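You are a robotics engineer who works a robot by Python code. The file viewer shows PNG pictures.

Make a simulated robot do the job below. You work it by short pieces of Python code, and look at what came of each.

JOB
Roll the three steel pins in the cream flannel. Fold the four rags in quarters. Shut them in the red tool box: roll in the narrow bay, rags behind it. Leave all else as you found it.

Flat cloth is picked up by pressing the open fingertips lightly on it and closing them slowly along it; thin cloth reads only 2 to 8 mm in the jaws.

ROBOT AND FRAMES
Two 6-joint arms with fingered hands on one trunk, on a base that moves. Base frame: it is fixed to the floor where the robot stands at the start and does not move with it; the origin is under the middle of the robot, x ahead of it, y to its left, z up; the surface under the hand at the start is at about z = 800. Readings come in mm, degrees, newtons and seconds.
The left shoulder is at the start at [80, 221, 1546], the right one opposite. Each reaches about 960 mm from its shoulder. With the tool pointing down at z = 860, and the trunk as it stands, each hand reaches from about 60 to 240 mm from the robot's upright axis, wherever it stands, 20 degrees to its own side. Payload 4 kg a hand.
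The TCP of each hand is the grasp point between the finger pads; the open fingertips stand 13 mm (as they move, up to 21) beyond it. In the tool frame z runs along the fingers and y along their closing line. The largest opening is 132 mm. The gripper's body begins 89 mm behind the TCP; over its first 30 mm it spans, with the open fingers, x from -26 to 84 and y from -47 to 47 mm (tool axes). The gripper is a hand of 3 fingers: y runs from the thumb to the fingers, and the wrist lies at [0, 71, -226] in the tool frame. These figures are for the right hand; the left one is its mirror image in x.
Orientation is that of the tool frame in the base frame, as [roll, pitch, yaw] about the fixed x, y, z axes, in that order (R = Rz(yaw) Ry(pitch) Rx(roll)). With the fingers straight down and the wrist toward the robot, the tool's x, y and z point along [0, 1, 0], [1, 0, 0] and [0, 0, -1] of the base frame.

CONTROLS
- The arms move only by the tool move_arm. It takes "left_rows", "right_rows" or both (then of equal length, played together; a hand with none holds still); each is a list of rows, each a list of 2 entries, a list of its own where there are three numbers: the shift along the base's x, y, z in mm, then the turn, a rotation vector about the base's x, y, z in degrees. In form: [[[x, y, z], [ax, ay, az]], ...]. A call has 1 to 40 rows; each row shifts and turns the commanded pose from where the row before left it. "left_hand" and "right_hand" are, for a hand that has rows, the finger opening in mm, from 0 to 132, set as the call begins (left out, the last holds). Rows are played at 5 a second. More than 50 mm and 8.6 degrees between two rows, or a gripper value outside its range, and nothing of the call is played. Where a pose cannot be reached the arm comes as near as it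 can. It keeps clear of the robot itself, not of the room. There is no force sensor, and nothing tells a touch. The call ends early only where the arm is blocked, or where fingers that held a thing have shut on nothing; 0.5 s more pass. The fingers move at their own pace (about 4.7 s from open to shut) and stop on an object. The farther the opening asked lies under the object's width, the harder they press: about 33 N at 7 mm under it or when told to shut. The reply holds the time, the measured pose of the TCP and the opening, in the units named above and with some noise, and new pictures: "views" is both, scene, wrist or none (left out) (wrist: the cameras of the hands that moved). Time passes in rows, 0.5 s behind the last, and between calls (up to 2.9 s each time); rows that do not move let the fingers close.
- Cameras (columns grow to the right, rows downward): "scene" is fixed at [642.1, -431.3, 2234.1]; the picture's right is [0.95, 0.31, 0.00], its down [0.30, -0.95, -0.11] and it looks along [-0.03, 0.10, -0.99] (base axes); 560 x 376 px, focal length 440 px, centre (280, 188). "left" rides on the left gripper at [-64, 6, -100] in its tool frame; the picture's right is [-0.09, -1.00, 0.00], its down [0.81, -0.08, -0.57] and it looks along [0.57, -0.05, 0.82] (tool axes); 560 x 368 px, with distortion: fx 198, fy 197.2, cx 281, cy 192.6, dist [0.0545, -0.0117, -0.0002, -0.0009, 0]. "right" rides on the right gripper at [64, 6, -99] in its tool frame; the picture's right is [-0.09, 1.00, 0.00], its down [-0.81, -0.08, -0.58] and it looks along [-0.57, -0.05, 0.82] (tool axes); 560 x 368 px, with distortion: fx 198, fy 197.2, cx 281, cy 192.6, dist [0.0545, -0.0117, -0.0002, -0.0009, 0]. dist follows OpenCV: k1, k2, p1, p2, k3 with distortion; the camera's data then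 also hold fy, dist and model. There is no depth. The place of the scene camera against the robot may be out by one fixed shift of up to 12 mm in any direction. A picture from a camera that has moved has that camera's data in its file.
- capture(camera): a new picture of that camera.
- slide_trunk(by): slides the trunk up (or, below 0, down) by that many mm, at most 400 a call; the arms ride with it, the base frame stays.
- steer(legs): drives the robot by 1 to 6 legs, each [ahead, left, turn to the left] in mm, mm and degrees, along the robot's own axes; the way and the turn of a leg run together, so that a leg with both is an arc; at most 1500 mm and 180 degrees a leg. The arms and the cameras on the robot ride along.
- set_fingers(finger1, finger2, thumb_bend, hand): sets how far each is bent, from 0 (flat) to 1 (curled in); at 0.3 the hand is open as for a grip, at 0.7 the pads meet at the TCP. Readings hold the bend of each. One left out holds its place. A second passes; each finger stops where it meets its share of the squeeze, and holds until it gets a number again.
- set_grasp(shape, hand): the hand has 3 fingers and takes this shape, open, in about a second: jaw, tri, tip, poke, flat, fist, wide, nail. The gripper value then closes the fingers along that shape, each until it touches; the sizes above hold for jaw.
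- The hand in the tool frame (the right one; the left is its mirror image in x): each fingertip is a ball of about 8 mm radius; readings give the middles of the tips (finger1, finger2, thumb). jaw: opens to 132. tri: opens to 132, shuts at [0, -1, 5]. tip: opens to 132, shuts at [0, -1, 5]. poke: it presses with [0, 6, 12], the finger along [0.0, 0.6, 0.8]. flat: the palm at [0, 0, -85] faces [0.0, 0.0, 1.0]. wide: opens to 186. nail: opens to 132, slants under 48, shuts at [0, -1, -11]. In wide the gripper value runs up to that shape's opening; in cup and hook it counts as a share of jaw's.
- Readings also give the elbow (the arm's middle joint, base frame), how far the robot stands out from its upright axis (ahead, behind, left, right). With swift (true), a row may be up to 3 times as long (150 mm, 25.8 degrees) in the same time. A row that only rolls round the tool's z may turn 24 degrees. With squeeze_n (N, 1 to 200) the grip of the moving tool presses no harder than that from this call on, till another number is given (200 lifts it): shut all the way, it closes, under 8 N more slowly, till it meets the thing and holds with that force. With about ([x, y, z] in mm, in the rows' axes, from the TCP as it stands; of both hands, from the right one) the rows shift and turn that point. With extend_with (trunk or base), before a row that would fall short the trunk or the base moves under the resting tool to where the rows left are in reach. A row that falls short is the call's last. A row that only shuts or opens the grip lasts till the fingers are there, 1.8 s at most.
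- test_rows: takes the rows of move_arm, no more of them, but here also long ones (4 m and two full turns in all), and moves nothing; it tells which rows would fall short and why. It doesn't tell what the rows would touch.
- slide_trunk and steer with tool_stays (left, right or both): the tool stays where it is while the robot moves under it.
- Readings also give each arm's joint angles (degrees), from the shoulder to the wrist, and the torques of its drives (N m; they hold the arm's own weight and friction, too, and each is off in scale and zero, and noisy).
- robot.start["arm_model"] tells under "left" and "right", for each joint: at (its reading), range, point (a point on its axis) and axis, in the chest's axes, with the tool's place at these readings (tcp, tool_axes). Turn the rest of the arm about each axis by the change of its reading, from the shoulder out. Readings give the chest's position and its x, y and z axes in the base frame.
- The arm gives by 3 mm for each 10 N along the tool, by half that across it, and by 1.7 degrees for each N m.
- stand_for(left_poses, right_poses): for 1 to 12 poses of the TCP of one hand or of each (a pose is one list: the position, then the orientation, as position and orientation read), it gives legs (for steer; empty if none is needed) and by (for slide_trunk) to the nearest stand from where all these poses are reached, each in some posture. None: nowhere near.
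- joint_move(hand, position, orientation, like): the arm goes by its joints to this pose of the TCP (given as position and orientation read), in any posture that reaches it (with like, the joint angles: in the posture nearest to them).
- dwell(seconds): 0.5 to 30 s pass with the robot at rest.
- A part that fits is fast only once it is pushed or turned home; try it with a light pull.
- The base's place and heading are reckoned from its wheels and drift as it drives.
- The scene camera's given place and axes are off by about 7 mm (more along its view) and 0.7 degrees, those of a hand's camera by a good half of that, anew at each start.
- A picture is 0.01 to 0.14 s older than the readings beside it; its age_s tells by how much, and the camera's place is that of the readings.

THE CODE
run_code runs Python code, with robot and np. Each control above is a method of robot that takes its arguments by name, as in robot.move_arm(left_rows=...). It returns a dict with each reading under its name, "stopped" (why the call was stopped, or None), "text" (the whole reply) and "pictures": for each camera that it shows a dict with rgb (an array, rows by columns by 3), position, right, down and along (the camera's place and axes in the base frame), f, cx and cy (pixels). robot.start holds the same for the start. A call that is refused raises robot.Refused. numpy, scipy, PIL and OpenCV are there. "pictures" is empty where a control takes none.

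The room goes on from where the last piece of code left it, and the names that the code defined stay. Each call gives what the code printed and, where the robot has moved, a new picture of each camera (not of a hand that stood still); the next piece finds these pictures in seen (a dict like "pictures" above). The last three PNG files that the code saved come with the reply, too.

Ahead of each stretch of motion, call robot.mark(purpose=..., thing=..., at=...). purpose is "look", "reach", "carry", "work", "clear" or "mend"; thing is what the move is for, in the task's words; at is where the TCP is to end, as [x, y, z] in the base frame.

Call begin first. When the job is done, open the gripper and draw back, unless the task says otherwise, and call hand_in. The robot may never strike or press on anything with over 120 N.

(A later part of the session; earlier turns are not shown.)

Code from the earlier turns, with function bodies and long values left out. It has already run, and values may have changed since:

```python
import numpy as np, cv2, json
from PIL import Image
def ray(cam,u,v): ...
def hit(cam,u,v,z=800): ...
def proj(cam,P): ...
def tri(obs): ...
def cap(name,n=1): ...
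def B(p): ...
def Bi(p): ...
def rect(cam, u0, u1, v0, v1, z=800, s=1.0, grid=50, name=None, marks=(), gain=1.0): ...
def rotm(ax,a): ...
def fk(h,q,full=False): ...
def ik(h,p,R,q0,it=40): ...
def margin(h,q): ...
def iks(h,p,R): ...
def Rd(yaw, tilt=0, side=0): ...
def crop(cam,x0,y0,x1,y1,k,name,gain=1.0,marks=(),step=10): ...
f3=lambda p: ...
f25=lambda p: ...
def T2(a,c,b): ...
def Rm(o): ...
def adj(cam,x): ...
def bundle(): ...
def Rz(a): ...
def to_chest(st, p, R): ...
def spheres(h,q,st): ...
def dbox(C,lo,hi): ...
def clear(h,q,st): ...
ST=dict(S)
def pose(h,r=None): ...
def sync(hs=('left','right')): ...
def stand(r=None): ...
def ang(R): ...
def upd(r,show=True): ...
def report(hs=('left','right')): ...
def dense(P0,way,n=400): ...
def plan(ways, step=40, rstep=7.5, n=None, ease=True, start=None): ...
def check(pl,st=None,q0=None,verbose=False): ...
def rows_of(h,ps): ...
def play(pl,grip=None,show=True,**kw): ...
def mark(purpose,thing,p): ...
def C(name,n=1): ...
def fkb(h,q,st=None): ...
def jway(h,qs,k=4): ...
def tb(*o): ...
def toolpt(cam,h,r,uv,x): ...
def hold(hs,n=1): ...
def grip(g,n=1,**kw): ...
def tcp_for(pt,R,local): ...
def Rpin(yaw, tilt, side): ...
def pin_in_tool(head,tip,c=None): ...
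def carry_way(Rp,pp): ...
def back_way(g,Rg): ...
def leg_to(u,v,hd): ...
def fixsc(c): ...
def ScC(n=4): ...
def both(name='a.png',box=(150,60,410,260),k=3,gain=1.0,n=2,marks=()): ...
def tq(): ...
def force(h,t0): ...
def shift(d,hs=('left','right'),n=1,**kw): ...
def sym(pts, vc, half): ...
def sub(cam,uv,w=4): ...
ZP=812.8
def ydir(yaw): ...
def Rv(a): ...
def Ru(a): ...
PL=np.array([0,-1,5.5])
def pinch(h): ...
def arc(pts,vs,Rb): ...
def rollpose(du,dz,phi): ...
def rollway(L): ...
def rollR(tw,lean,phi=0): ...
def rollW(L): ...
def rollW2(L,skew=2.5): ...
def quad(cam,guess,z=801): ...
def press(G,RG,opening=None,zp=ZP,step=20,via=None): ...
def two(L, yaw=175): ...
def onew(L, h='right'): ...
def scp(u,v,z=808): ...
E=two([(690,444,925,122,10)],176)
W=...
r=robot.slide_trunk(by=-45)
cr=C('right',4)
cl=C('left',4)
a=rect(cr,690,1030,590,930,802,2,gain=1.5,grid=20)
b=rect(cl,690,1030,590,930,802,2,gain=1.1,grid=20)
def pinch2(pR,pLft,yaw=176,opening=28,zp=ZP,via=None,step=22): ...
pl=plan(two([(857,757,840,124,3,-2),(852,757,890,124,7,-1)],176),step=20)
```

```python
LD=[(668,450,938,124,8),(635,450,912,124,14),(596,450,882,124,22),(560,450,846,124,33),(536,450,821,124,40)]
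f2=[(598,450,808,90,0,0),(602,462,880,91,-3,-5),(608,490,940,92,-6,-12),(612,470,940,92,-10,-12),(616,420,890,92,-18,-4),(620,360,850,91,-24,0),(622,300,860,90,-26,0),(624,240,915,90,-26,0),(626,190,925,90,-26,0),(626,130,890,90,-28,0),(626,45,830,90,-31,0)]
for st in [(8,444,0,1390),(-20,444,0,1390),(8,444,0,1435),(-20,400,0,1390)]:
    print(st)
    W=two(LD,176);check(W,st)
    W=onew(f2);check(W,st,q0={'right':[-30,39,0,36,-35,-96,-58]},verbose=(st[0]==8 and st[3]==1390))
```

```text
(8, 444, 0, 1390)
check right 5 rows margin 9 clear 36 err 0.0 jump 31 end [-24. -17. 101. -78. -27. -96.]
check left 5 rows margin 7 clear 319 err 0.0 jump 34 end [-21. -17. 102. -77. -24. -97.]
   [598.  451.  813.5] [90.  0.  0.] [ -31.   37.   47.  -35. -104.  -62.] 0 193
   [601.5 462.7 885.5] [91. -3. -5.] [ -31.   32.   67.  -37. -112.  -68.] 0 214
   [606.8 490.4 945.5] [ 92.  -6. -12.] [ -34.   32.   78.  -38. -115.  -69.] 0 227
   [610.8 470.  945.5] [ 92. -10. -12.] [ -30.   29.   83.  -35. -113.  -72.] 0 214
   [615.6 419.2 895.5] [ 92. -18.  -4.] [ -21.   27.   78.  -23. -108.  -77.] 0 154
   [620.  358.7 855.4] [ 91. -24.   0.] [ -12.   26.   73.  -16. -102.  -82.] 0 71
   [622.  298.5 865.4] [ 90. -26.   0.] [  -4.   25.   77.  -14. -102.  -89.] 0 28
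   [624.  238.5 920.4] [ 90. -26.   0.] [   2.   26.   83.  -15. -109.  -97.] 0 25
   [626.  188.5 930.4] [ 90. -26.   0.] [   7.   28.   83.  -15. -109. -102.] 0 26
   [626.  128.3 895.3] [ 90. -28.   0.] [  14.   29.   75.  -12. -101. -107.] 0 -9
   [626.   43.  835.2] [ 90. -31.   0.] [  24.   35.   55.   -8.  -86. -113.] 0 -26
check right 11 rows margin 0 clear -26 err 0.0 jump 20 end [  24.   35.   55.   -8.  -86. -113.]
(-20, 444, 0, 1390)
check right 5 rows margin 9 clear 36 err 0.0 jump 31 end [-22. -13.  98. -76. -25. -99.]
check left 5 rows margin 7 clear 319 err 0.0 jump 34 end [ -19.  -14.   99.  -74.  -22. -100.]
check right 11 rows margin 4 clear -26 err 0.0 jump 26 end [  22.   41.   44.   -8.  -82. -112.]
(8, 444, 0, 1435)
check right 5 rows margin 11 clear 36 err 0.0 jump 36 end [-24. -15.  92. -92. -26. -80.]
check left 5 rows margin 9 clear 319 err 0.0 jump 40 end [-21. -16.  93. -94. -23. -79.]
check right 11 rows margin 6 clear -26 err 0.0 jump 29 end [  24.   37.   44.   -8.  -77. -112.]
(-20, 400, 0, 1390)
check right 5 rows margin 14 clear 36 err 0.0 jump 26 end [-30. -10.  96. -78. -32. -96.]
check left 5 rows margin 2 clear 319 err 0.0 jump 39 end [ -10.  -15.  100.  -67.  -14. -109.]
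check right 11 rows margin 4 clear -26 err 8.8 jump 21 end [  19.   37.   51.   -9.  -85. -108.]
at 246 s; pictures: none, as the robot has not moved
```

```python
mark('carry','blue rag, to the work area',(668,322,972))
pl=plan(two([(825,757,945,124,8,0),(778,757,972,124,8,0)],176),step=26)
check(pl);play(pl)
r=robot.steer(legs=[leg_to(-10,440,0)[0]]);upd(r);sync()
print(pinch('right'),pinch('left'))
both('b.png',(100,30,460,330),2,1.3)
```

```text
check right 7 rows margin 7 clear 338 err 0.0 jump 6 end [ -12.   24.   94.  -12.  -72. -165.]
check left 7 rows margin 6 clear 602 err 0.0 jump 6 end [ -11.   24.   95.  -11.  -72. -166.]
R p [776.8 633.1 976.7] d [ 0.6  0.1 -0.6] ypr [176.    7.8  -0.7] w 0.0 q [ -12   24   95  -12  -72 -165]
L p [776.9 881.2 977.3] d [ 0.7  0.3 -0. ] ypr [-176.1    7.7    0.8] w 0.0 q [ -11   24   95  -11  -72 -166]
t 247.9 stand [ 100.2  754.8    0.2 1390. ]
L p [668.9 564.7 976.7] d [-107.4 -316.3   -0.6] ypr [-176.3    7.9    0.5] w 0.0 q [ -12   24   95  -12  -72 -166]
R p [667.9 317.1 976.7] d [-108.3 -316.    -0.6] ypr [175.8   7.8  -0.6] w 0.0 q [ -12   24   95  -12  -72 -165]
t 251.0 stand [  -7.3  439.5   -0.2 1390. ]
[669.7 317.  971.4] [670.6 564.7 971.4]
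at 251 s; pictures: scene, right, left, b.png
```

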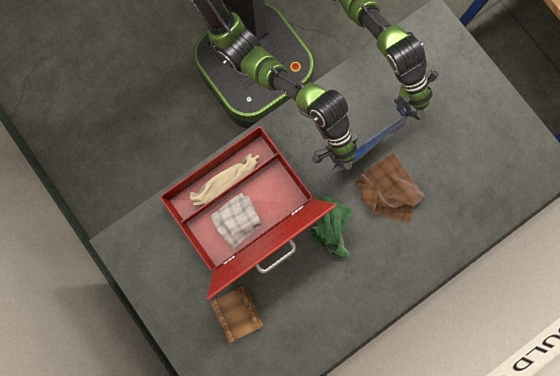

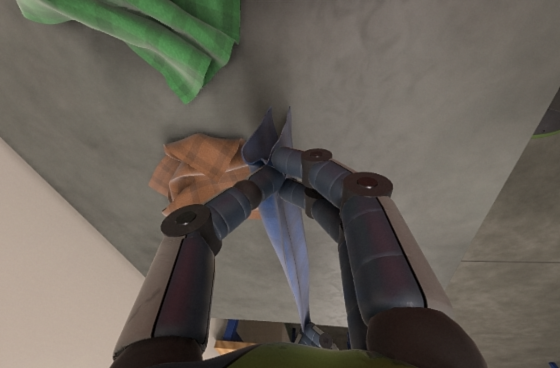

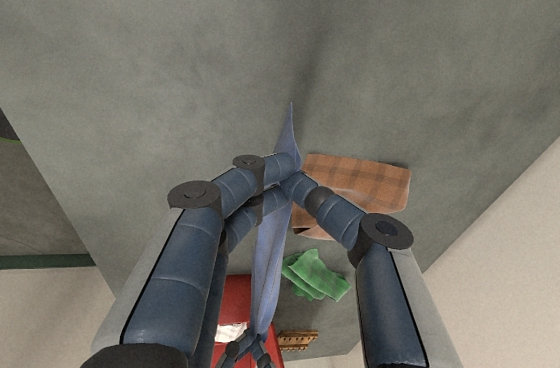

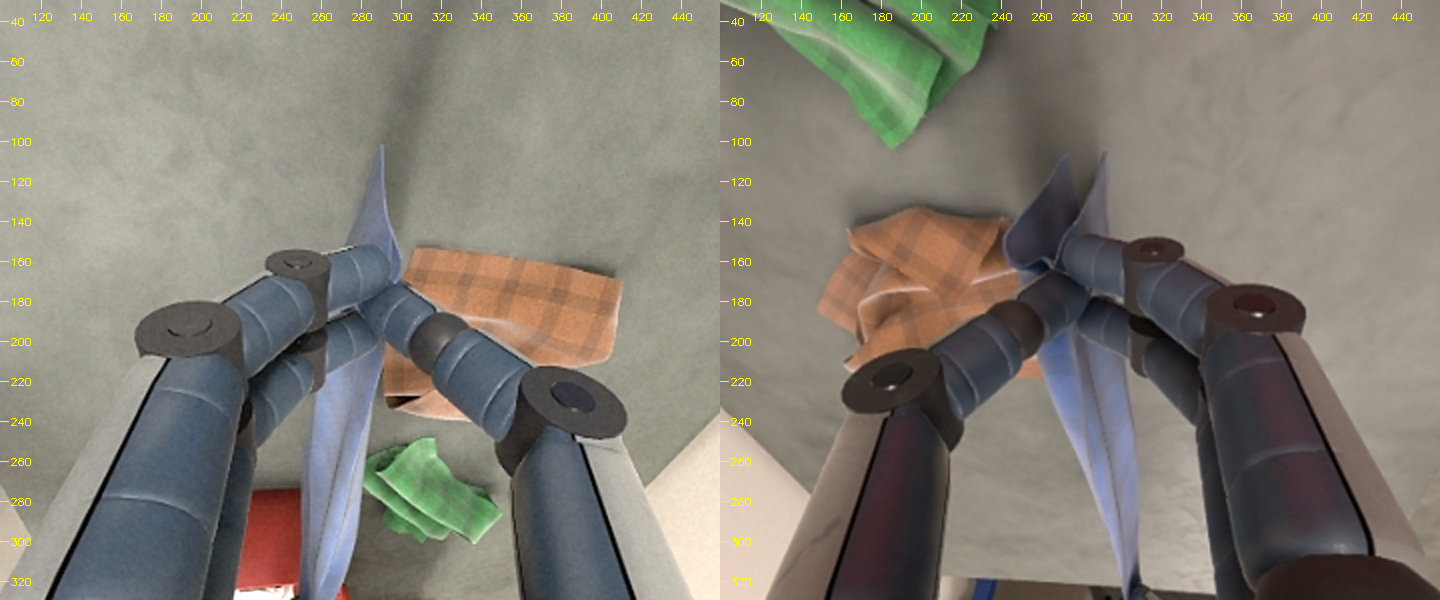

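```python
V1={'r':C('right',8),'l':C('left',8),'s':ScC(12)}
vc=455
LD=[(666,448,940,124,9),(633,vc,912,124,14),(594,vc,882,124,22),(558,vc,846,124,33),(532,vc,821,124,40)]
pl=plan(two(LD,176),step=18)
check(pl)
mark('work','blue rag, first fold',pl['right'][-1][0])
play(pl)
both('b.png',(60,0,500,330),2,1.3)
rect(ScC(3),450,800,250,650,802,2,name='a.png',gain=1.2);
```

```text
check right 14 rows margin 8 clear 41 err 0.0 jump 13 end [-25. -14. 100. -77. -28. -97.]
check left 14 rows margin 6 clear 324 err 0.0 jump 15 end [ -18.  -16.  101.  -75.  -21. -100.]
R p [527.4 331.2 825.5] d [-0.3  0.1  0.9] ypr [176.8  40.1  -2.6] w 0.0 q [-24 -14 100 -77 -28 -97]
L p [526.8 578.1 824.8] d [-0.9 -0.8  0.2] ypr [-176.7   39.9    2.7] w 0.0 q [ -19  -16  101  -75  -22 -100]
t 256.9 stand [  -7.2  439.5   -0.2 1390. ]
at 258 s; pictures: scene, right, left, b.png, a.png
```

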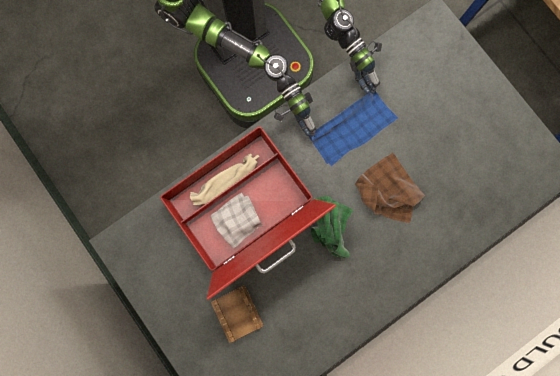

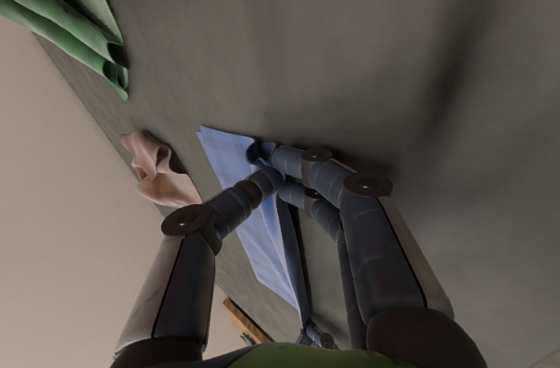

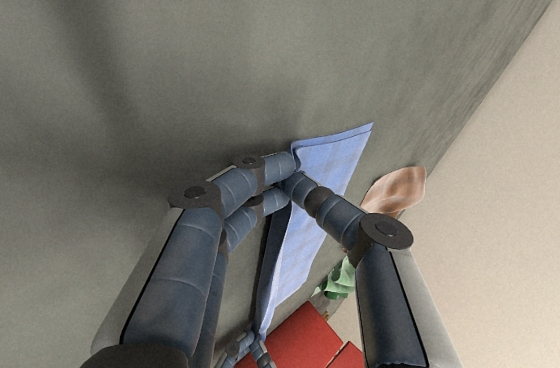

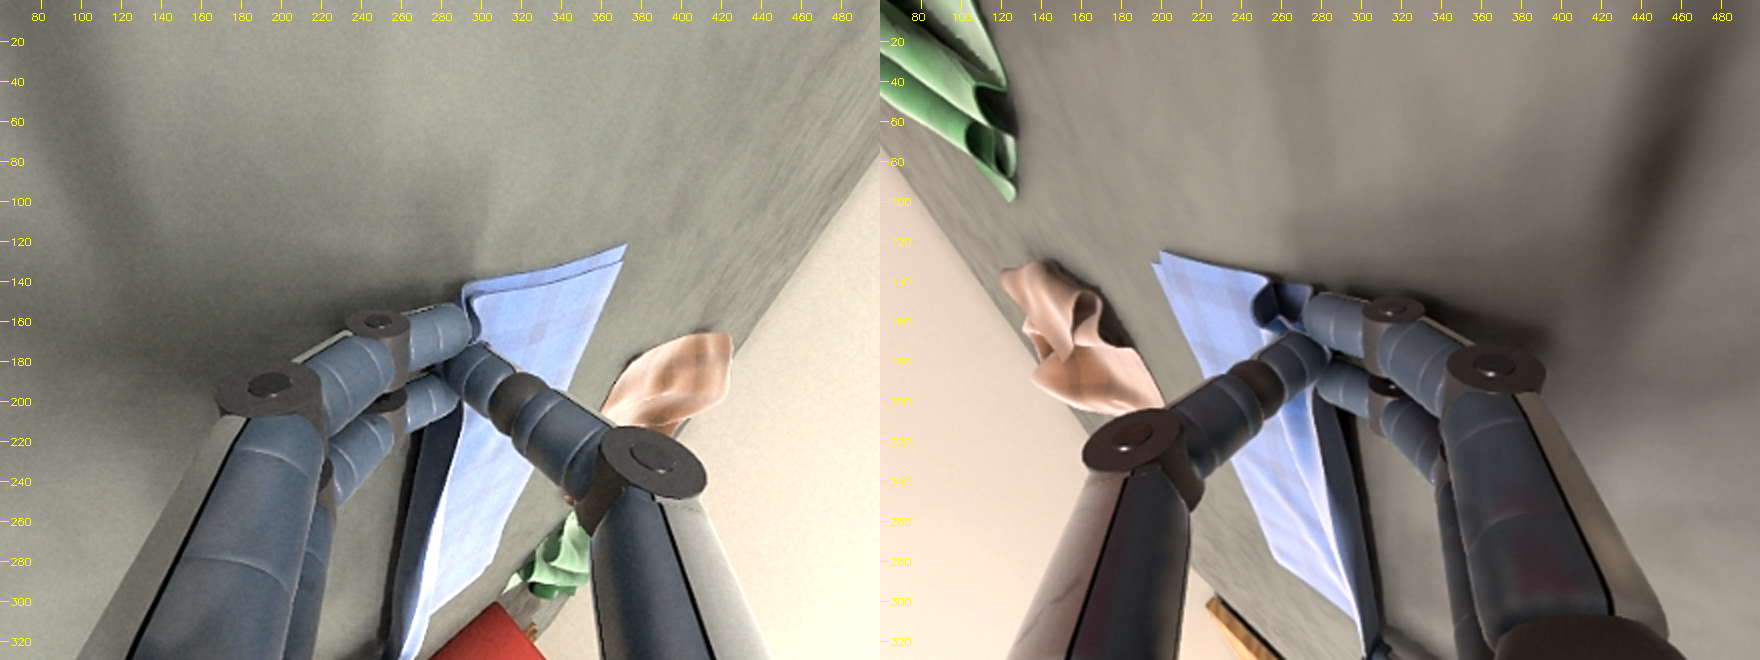

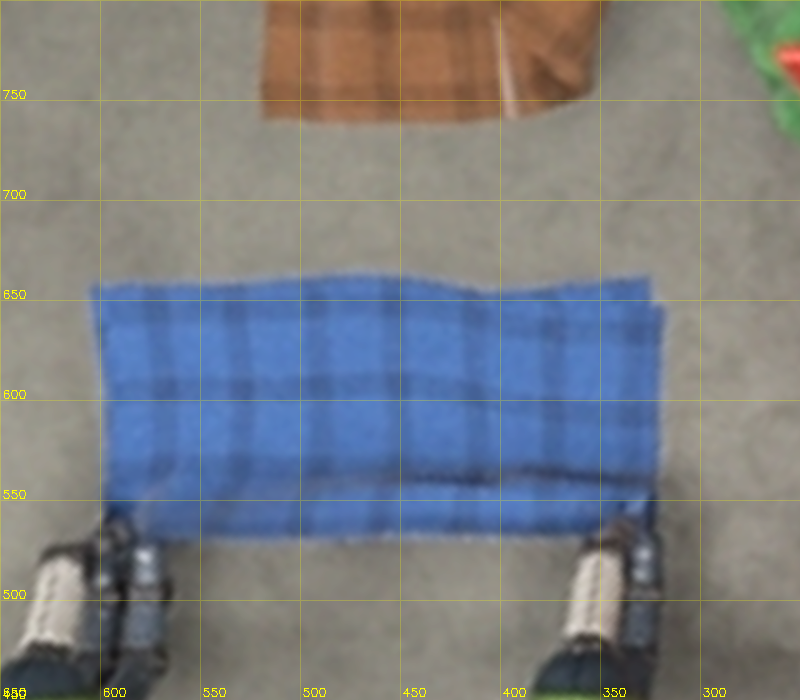

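```python
mark('clear','blue rag',(510,331,860))
grip({'left':17,'right':17},2)
A=two([(514,vc,829,124,39),(505,vc,862,126,30)],176)
W={'right':A['right']+[(np.array([545,375,895.]),Rd(135,8)),(np.array([585,440,872.]),Rd(98,0))],
   'left':A['left']+[(np.array([510,620,890.]),Rv(18)@Rd(-172)),(np.array([520,660,900.]),Rv(8)@Rd(-168))]}
pl=plan(W,step=30)
check(pl)
p1={h:pl[h][:4] for h in pl};p2={h:pl[h][4:] for h in pl}
print([p for p,R in p1['right']])
play(p1,show=False)
mark('reach','blue rag, middle',(594,460,815))
play(p2,grip={'right':28,'left':28})
cr=C('right',4);cl=C('left',4)
rect(ScC(4),450,750,280,650,802,2.5,name='a.png',gain=1.2,grid=20);
a=rect(cr,480,700,300,630,803,2.5,gain=1.3,grid=20);b=rect(cl,480,700,300,630,803,2.5,gain=1.1,grid=20)
Image.fromarray(np.vstack([a,b])).save('b.png')
```

```text
L p [526.7 578.3 824.8] d [-1.  -0.7  0.2] ypr [-176.7   39.9    2.7] w 17.1 q [ -19  -16  101  -75  -22 -100]
R p [527.3 331.1 825.4] d [-0.4  0.   0.8] ypr [176.8  40.1  -2.6] w 16.1 q [-25 -14 100 -77 -28 -97]
t 259.5 stand [  -7.2  439.5   -0.2 1390. ]
check right 16 rows margin 6 clear 41 err 0.0 jump 17 end [ -31.   33.   63.  -39. -109.  -77.]
check left 16 rows margin 7 clear 329 err 0.0 jump 22 end [  -2.   -3.  116.  -10.  -66. -165.]
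[array([515.8, 331.1, 828.5]), array([504. , 330.2, 849.2]), array([501.6, 329.2, 868.8]), array([505.1, 332.6, 877.8])]
R p [584.6 440.4 872.3] d [-0.4  0.4  0.3] ypr [98.2  0.2  0. ] w 26.9 q [ -30   33   64  -39 -109  -77]
L p [519.7 659.7 900.4] d [-0.3 -0.3  0.4] ypr [-168.1    7.9    1.5] w 26.6 q [  -3   -3  117  -11  -67 -165]
t 264.5 stand [  -7.2  439.5   -0.2 1390. ]
at 264 s; pictures: scene, right, left, a.png, b.png
```

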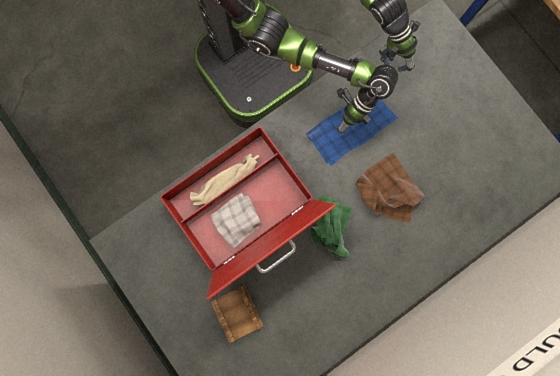

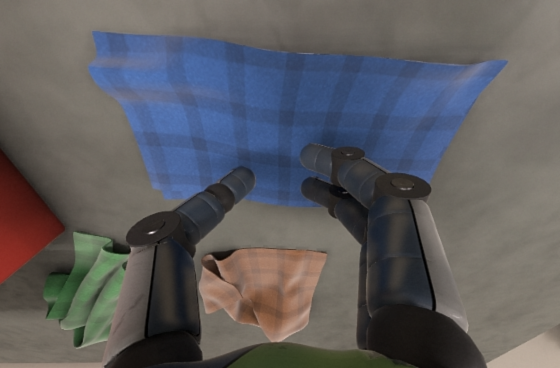

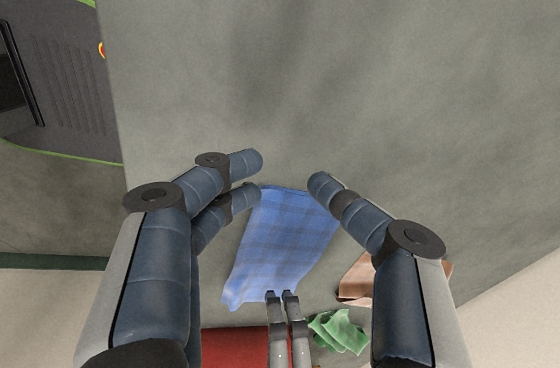

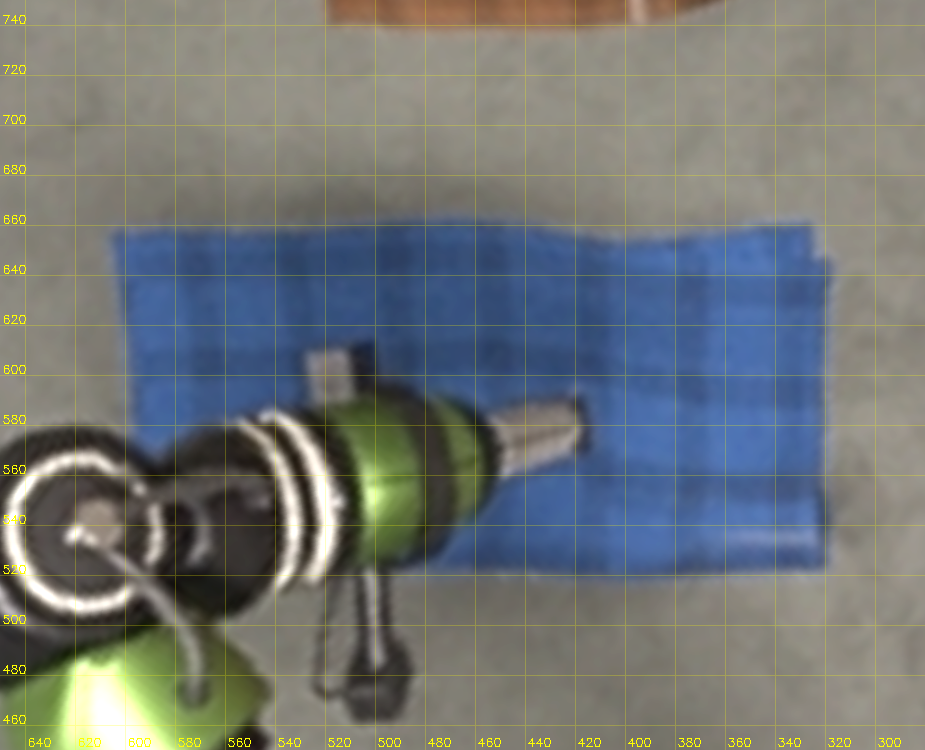

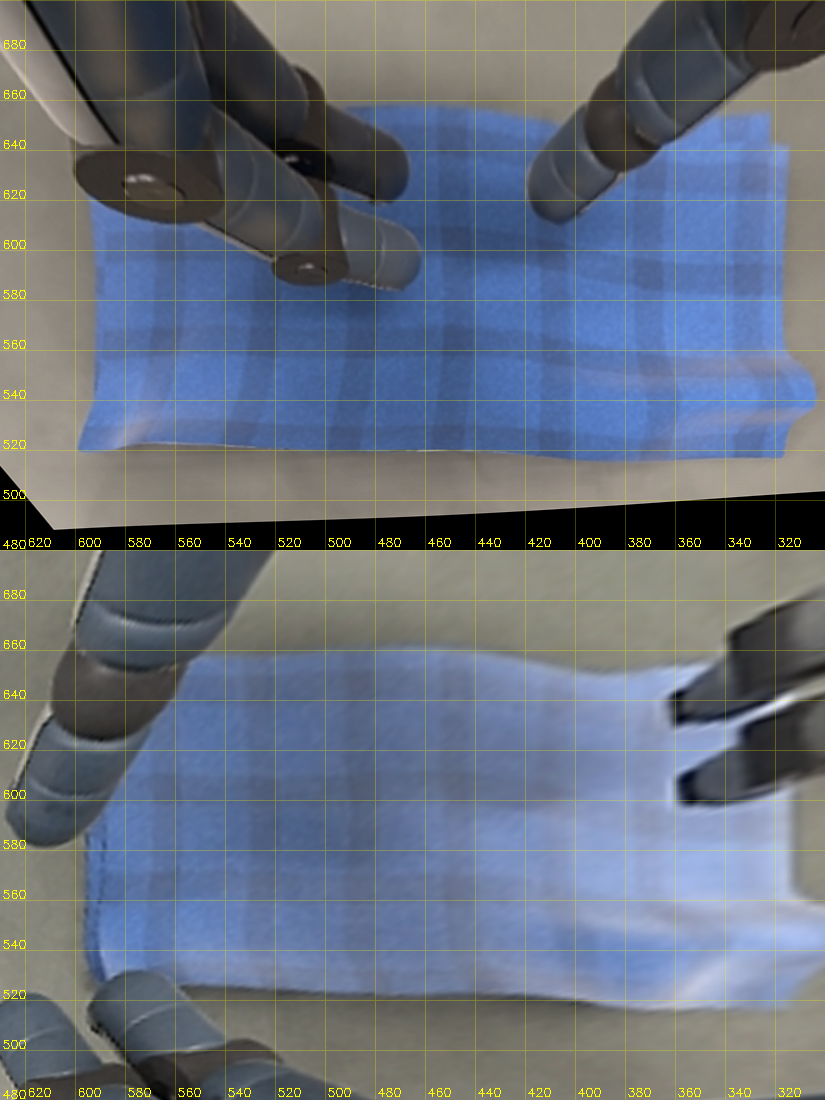

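```python
G={'right':np.array([588,458.0,813.])};RG={'right':Rd(90)}
press(G,RG,None,zp=813.0,step=18)
grip({'right':0},4,squeeze_n=20)
f2=[(590,466,850,90,-1,-1),(595,490,900,91,-4,-6),(600,512,940,92,-8,-11)]
pl=plan(onew(f2),step=22)
check(pl)
mark('work','blue rag, second fold',(620,300,837))
play(pl)
both('b.png',(100,30,460,330),2,1.3)
```

```text
check right 7 rows margin 6 clear 194 err 0.0 jump 6 end [ -31.   40.   41.  -34. -102.  -60.]
R p [588.5 458.4 815.6] d [0.5 0.4 2.6] ypr [90.   0.1  0. ] w 27.6 q [ -31   40   43  -35 -103  -61]
t 266.4 stand [  -7.3  439.5   -0.2 1390.1]
R p [588.8 458.3 814.4] d [0.8 0.3 1.4] ypr [90.   0.  -0.1] w 4.5 q [ -31   39   43  -34 -103  -61]
t 269.0 stand [  -7.2  439.5   -0.2 1390. ]
check right 9 rows margin 2 clear 202 err 0.0 jump 5 end [ -35.   35.   73.  -35. -113.  -67.]
R p [599.  512.2 945.5] d [0.1 0.  0. ] ypr [ 92.1  -7.7 -10.9] w 3.8 q [ -34   35   73  -36 -114  -68]
t 271.2 stand [  -7.2  439.5   -0.2 1390.1]
at 272 s; pictures: scene, right, b.png
```

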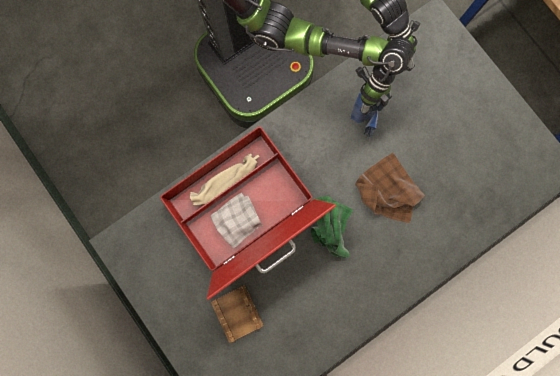

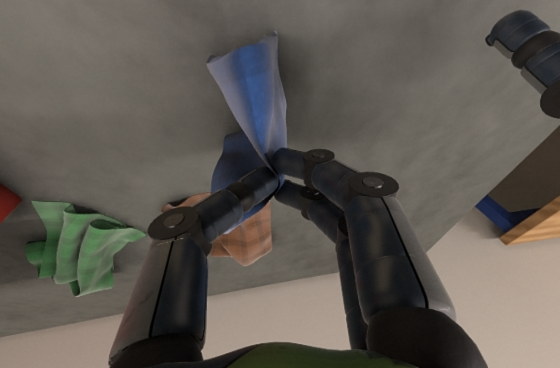

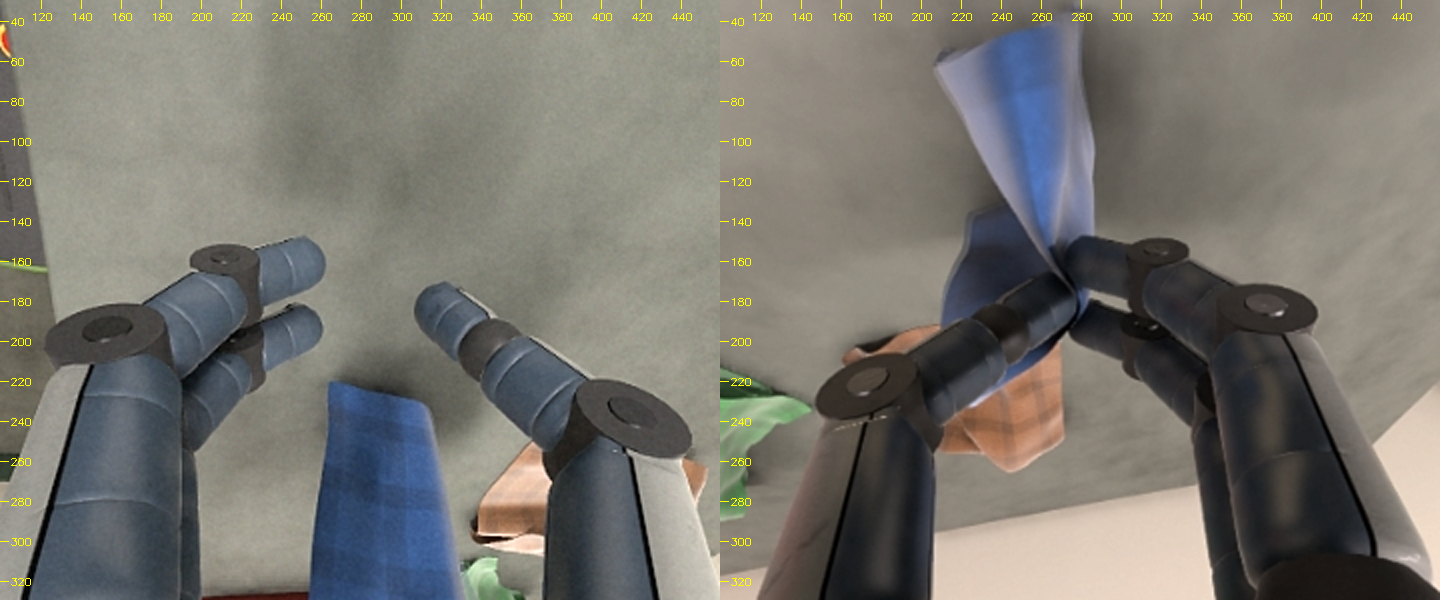

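```python
cr=C('right',6);cl=C('left',6);sc=ScC(8)
a=crop(cr,180,10,330,260,4,None,1.6,step=20);b=crop(cl,220,200,380,368,6,None,1.4,step=20)
Image.fromarray(np.hstack([a,b[:1000]])).save('a.png')
rect(sc,480,720,400,640,850,4,name='b.png',gain=1.4,grid=20);
print(Bi(hit(cl,264,220,802)),Bi(hit(cl,313,231,802)),Bi(hit(cr,277,32,802)),Bi(hit(cr,226,136,802)))
```

```text
[546.1 536.3 802. ] [624.6 526.2 802. ] [546.3 535.5 802. ] [642.7 467.  802. ]
at 274 s; pictures: a.png, b.png
```

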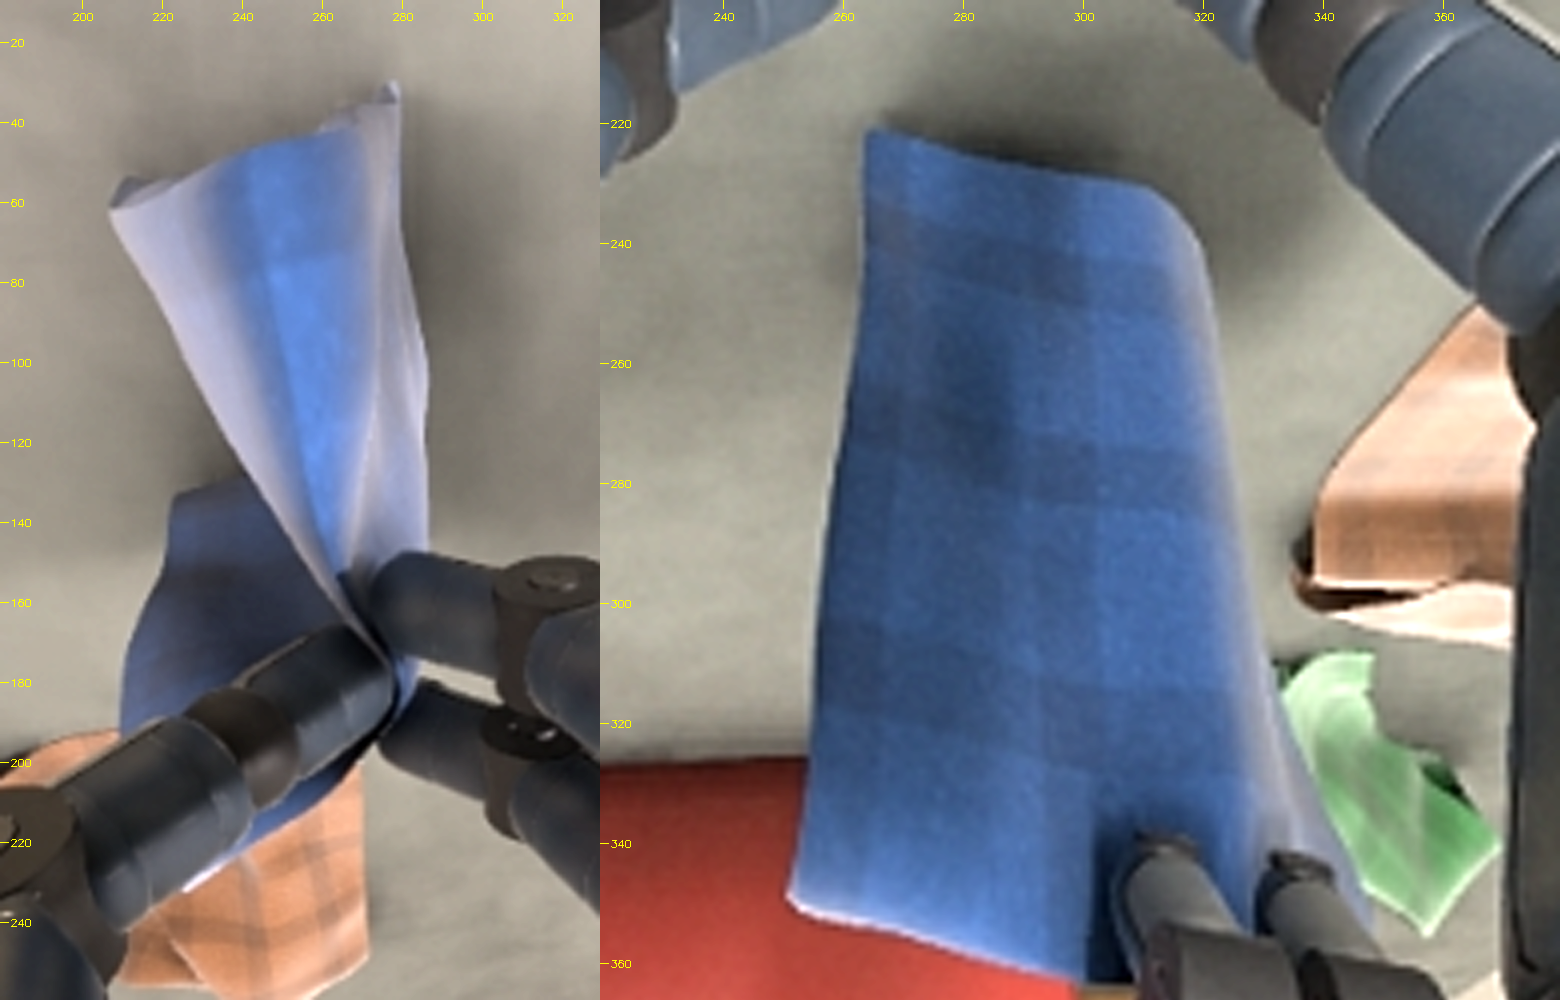

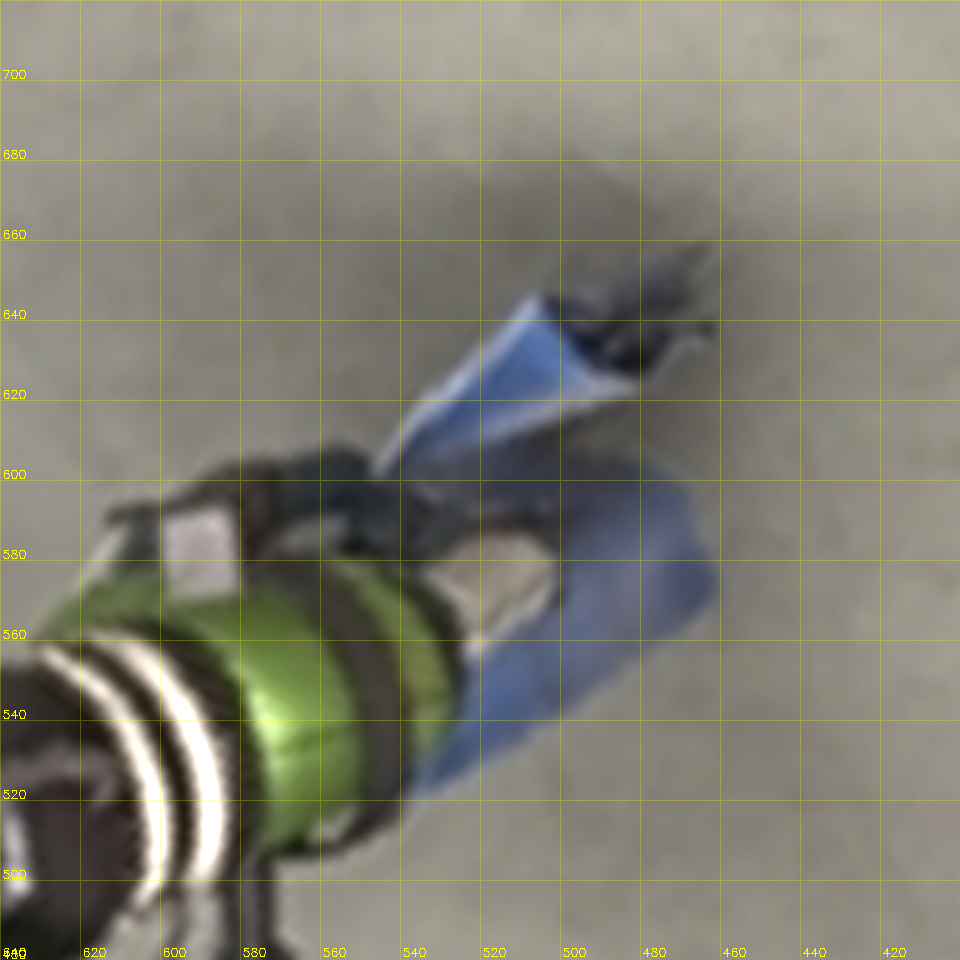

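```python
f2=[(602,492,938,92,-12,-10),(606,455,908,92,-17,-6),(610,410,868,91,-23,-1),(614,368,836,90,-27,0),(620,305,830,90,-24,0)]
pl=plan(onew(f2),step=18)
check(pl)
play(pl)
cr=C('right',6);cl=C('left',6);sc=ScC(8)
crop(cr,200,0,520,260,3,'a.png',1.4,step=20)
rect(sc,520,720,270,480,808,4,name='c.png',gain=1.3,grid=20);
crop(cl,230,240,350,340,8,'b.png',1.3,step=20);
```

```text
check right 16 rows margin 2 clear 14 err 0.0 jump 3 end [ -6.  27.  68. -16. -97. -85.]
R p [619.9 303.2 836.1] d [-0.1 -0.5  0.7] ypr [ 90.1 -24.3   0. ] w 3.8 q [ -6  27  69 -16 -97 -86]
t 277.1 stand [  -7.2  439.5   -0.2 1390. ]
at 277 s; pictures: scene, right, a.png, c.png, b.png
```

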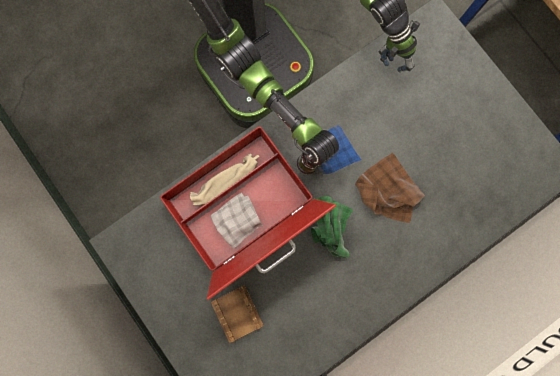

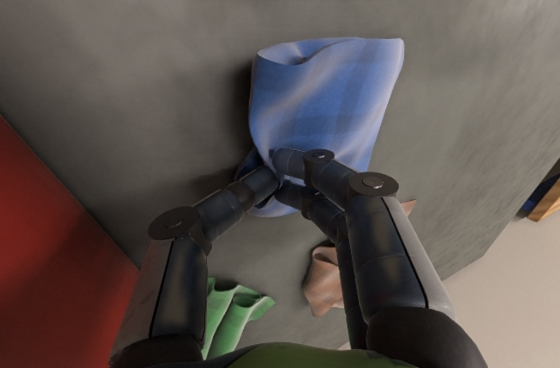

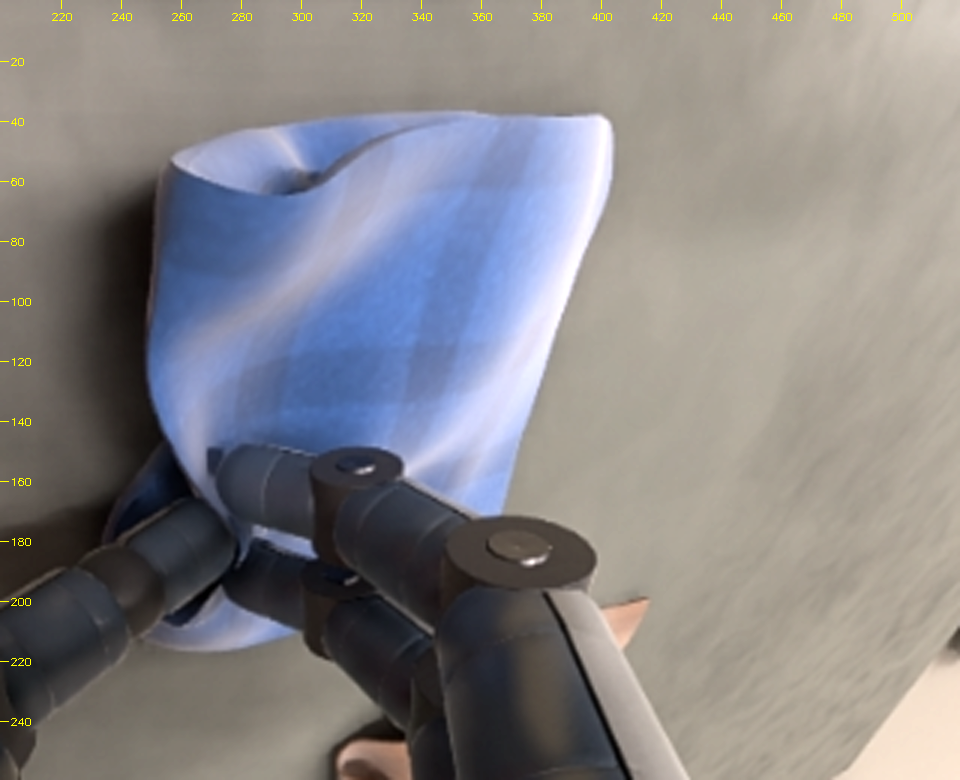

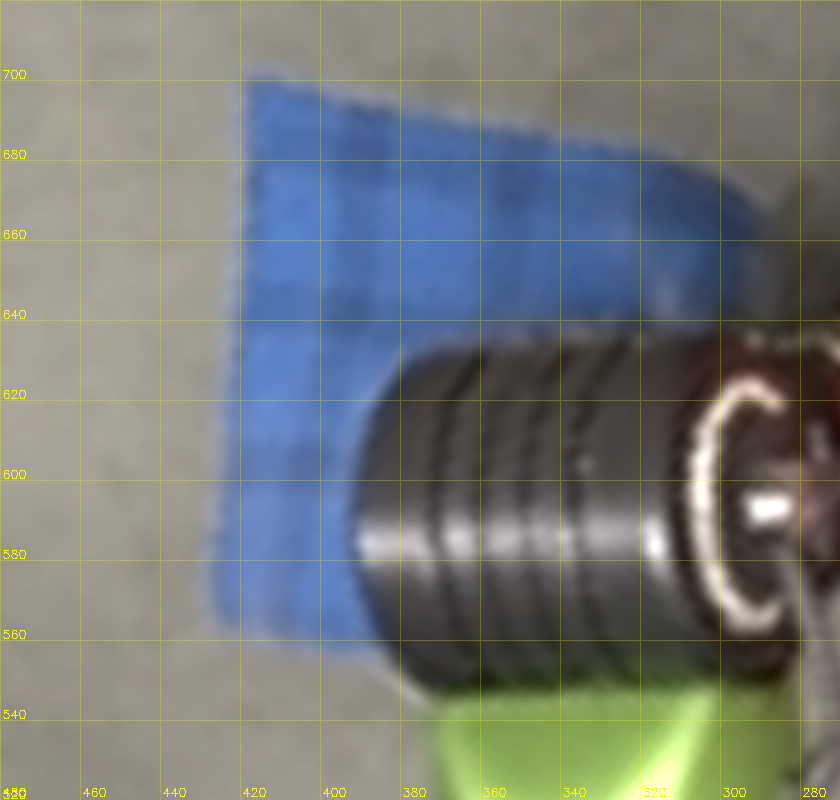

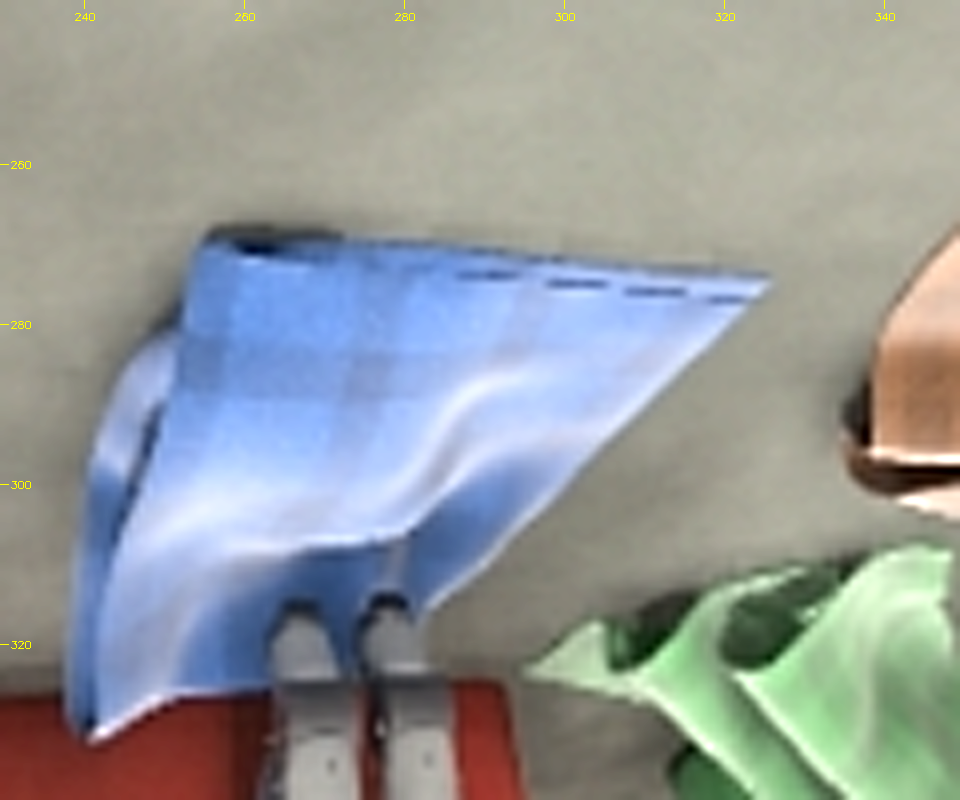

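```python
f3=[(622,298,868,90,-22,0),(624,268,912,90,-22,0),(626,225,932,90,-23,0),(626,190,930,90,-24,0)]
pl=plan(onew(f3),step=18)
check(pl)
mark('carry','blue rag, into the wide bay',(626,50,835))
play(pl)
cr=C('right',6);cl=C('left',6);sc=ScC(8)
crop(cr,200,0,520,260,3,'a.png',1.4,step=20)
rect(sc,520,720,150,360,850,4,name='c.png',gain=1.3,grid=20);
crop(cl,220,280,340,368,8,'b.png',1.3,step=20);
```

```text
check right 12 rows margin 5 clear 20 err 0.0 jump 2 end [   5.   30.   80.  -17. -108. -101.]
R p [625.8 187.8 935.8] d [-0.2 -0.9  0.4] ypr [ 90.  -23.9  -0. ] w 3.8 q [   6   30   80  -17 -108 -102]
t 280.0 stand [  -7.2  439.6   -0.2 1390. ]
at 281 s; pictures: scene, right, a.png, c.png, b.png
```

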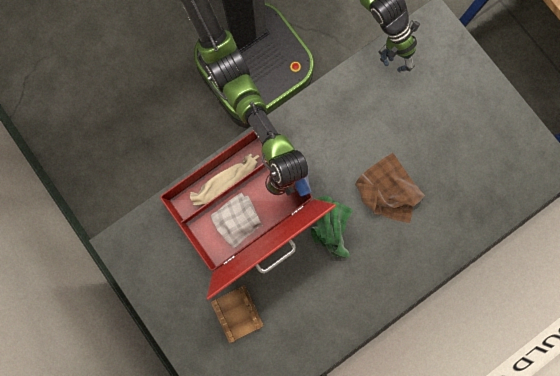

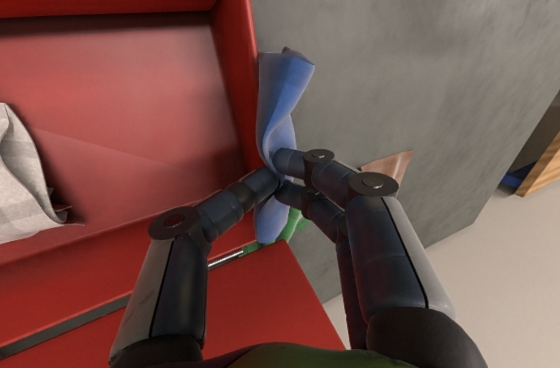

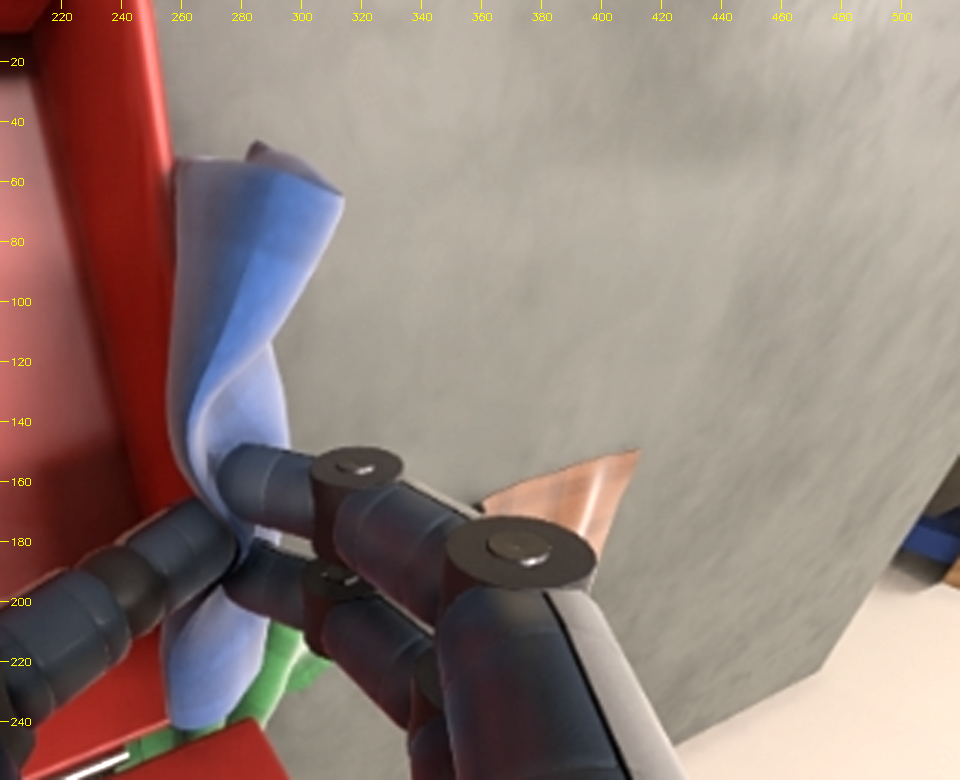

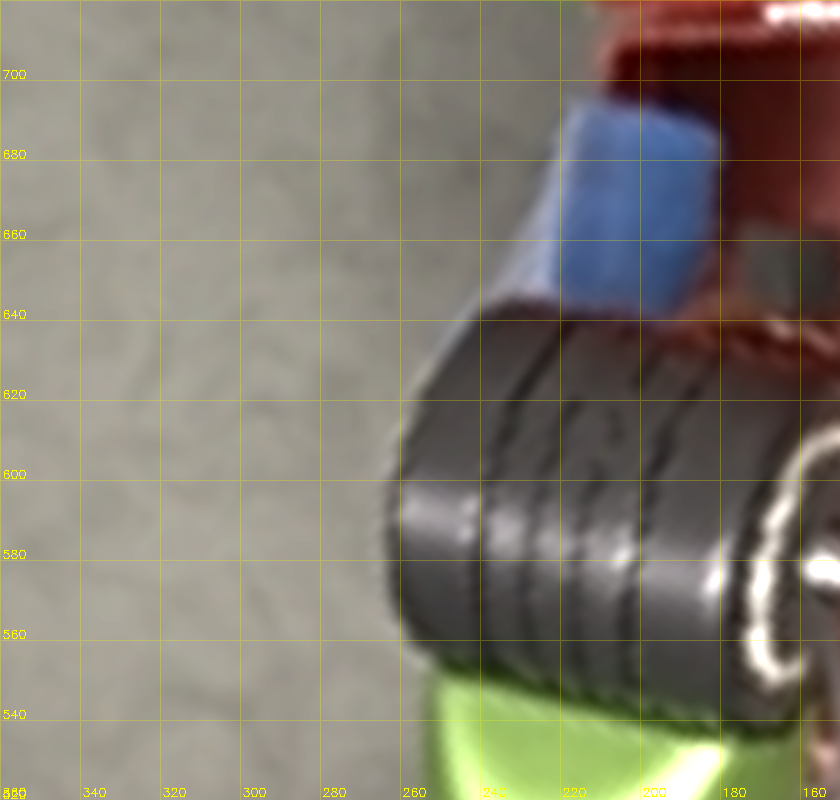

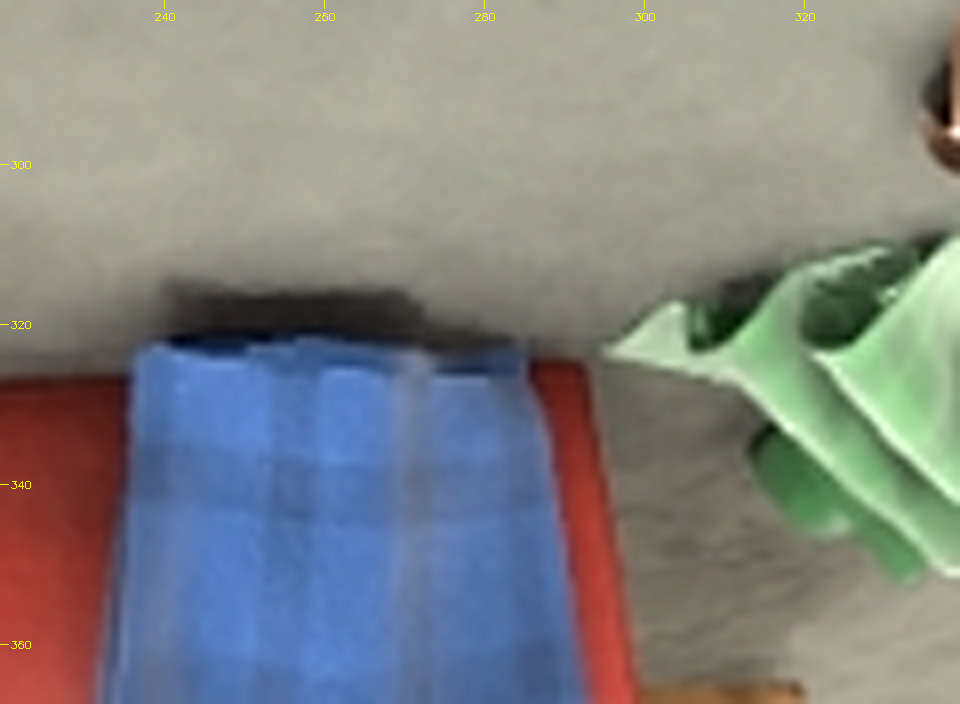

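```python
f4=[(626,150,912,90,-26,0),(626,108,880,90,-29,0),(626,72,850,90,-31,0),(626,46,831,90,-31,0)]
pl=plan(onew(f4),step=15)
check(pl)
play(pl)
cr=C('right',6);sc=ScC(8)
crop(cr,200,0,520,260,3,'a.png',1.4,step=20)
rect(sc,530,730,0,220,810,4,name='c.png',gain=1.3,grid=20);
```

```text
check right 14 rows margin 8 clear -26 err 0.0 jump 3 end [  22.   37.   50.   -8.  -85. -112.]
R p [626.   42.8 836.5] d [ 0.  -1.3  0.3] ypr [ 90.2 -31.    0. ] w 3.5 q [  23   38   51   -8  -85 -112]
t 284.2 stand [  -7.2  439.6   -0.2 1390. ]
at 284 s; pictures: scene, right, a.png, c.png
```

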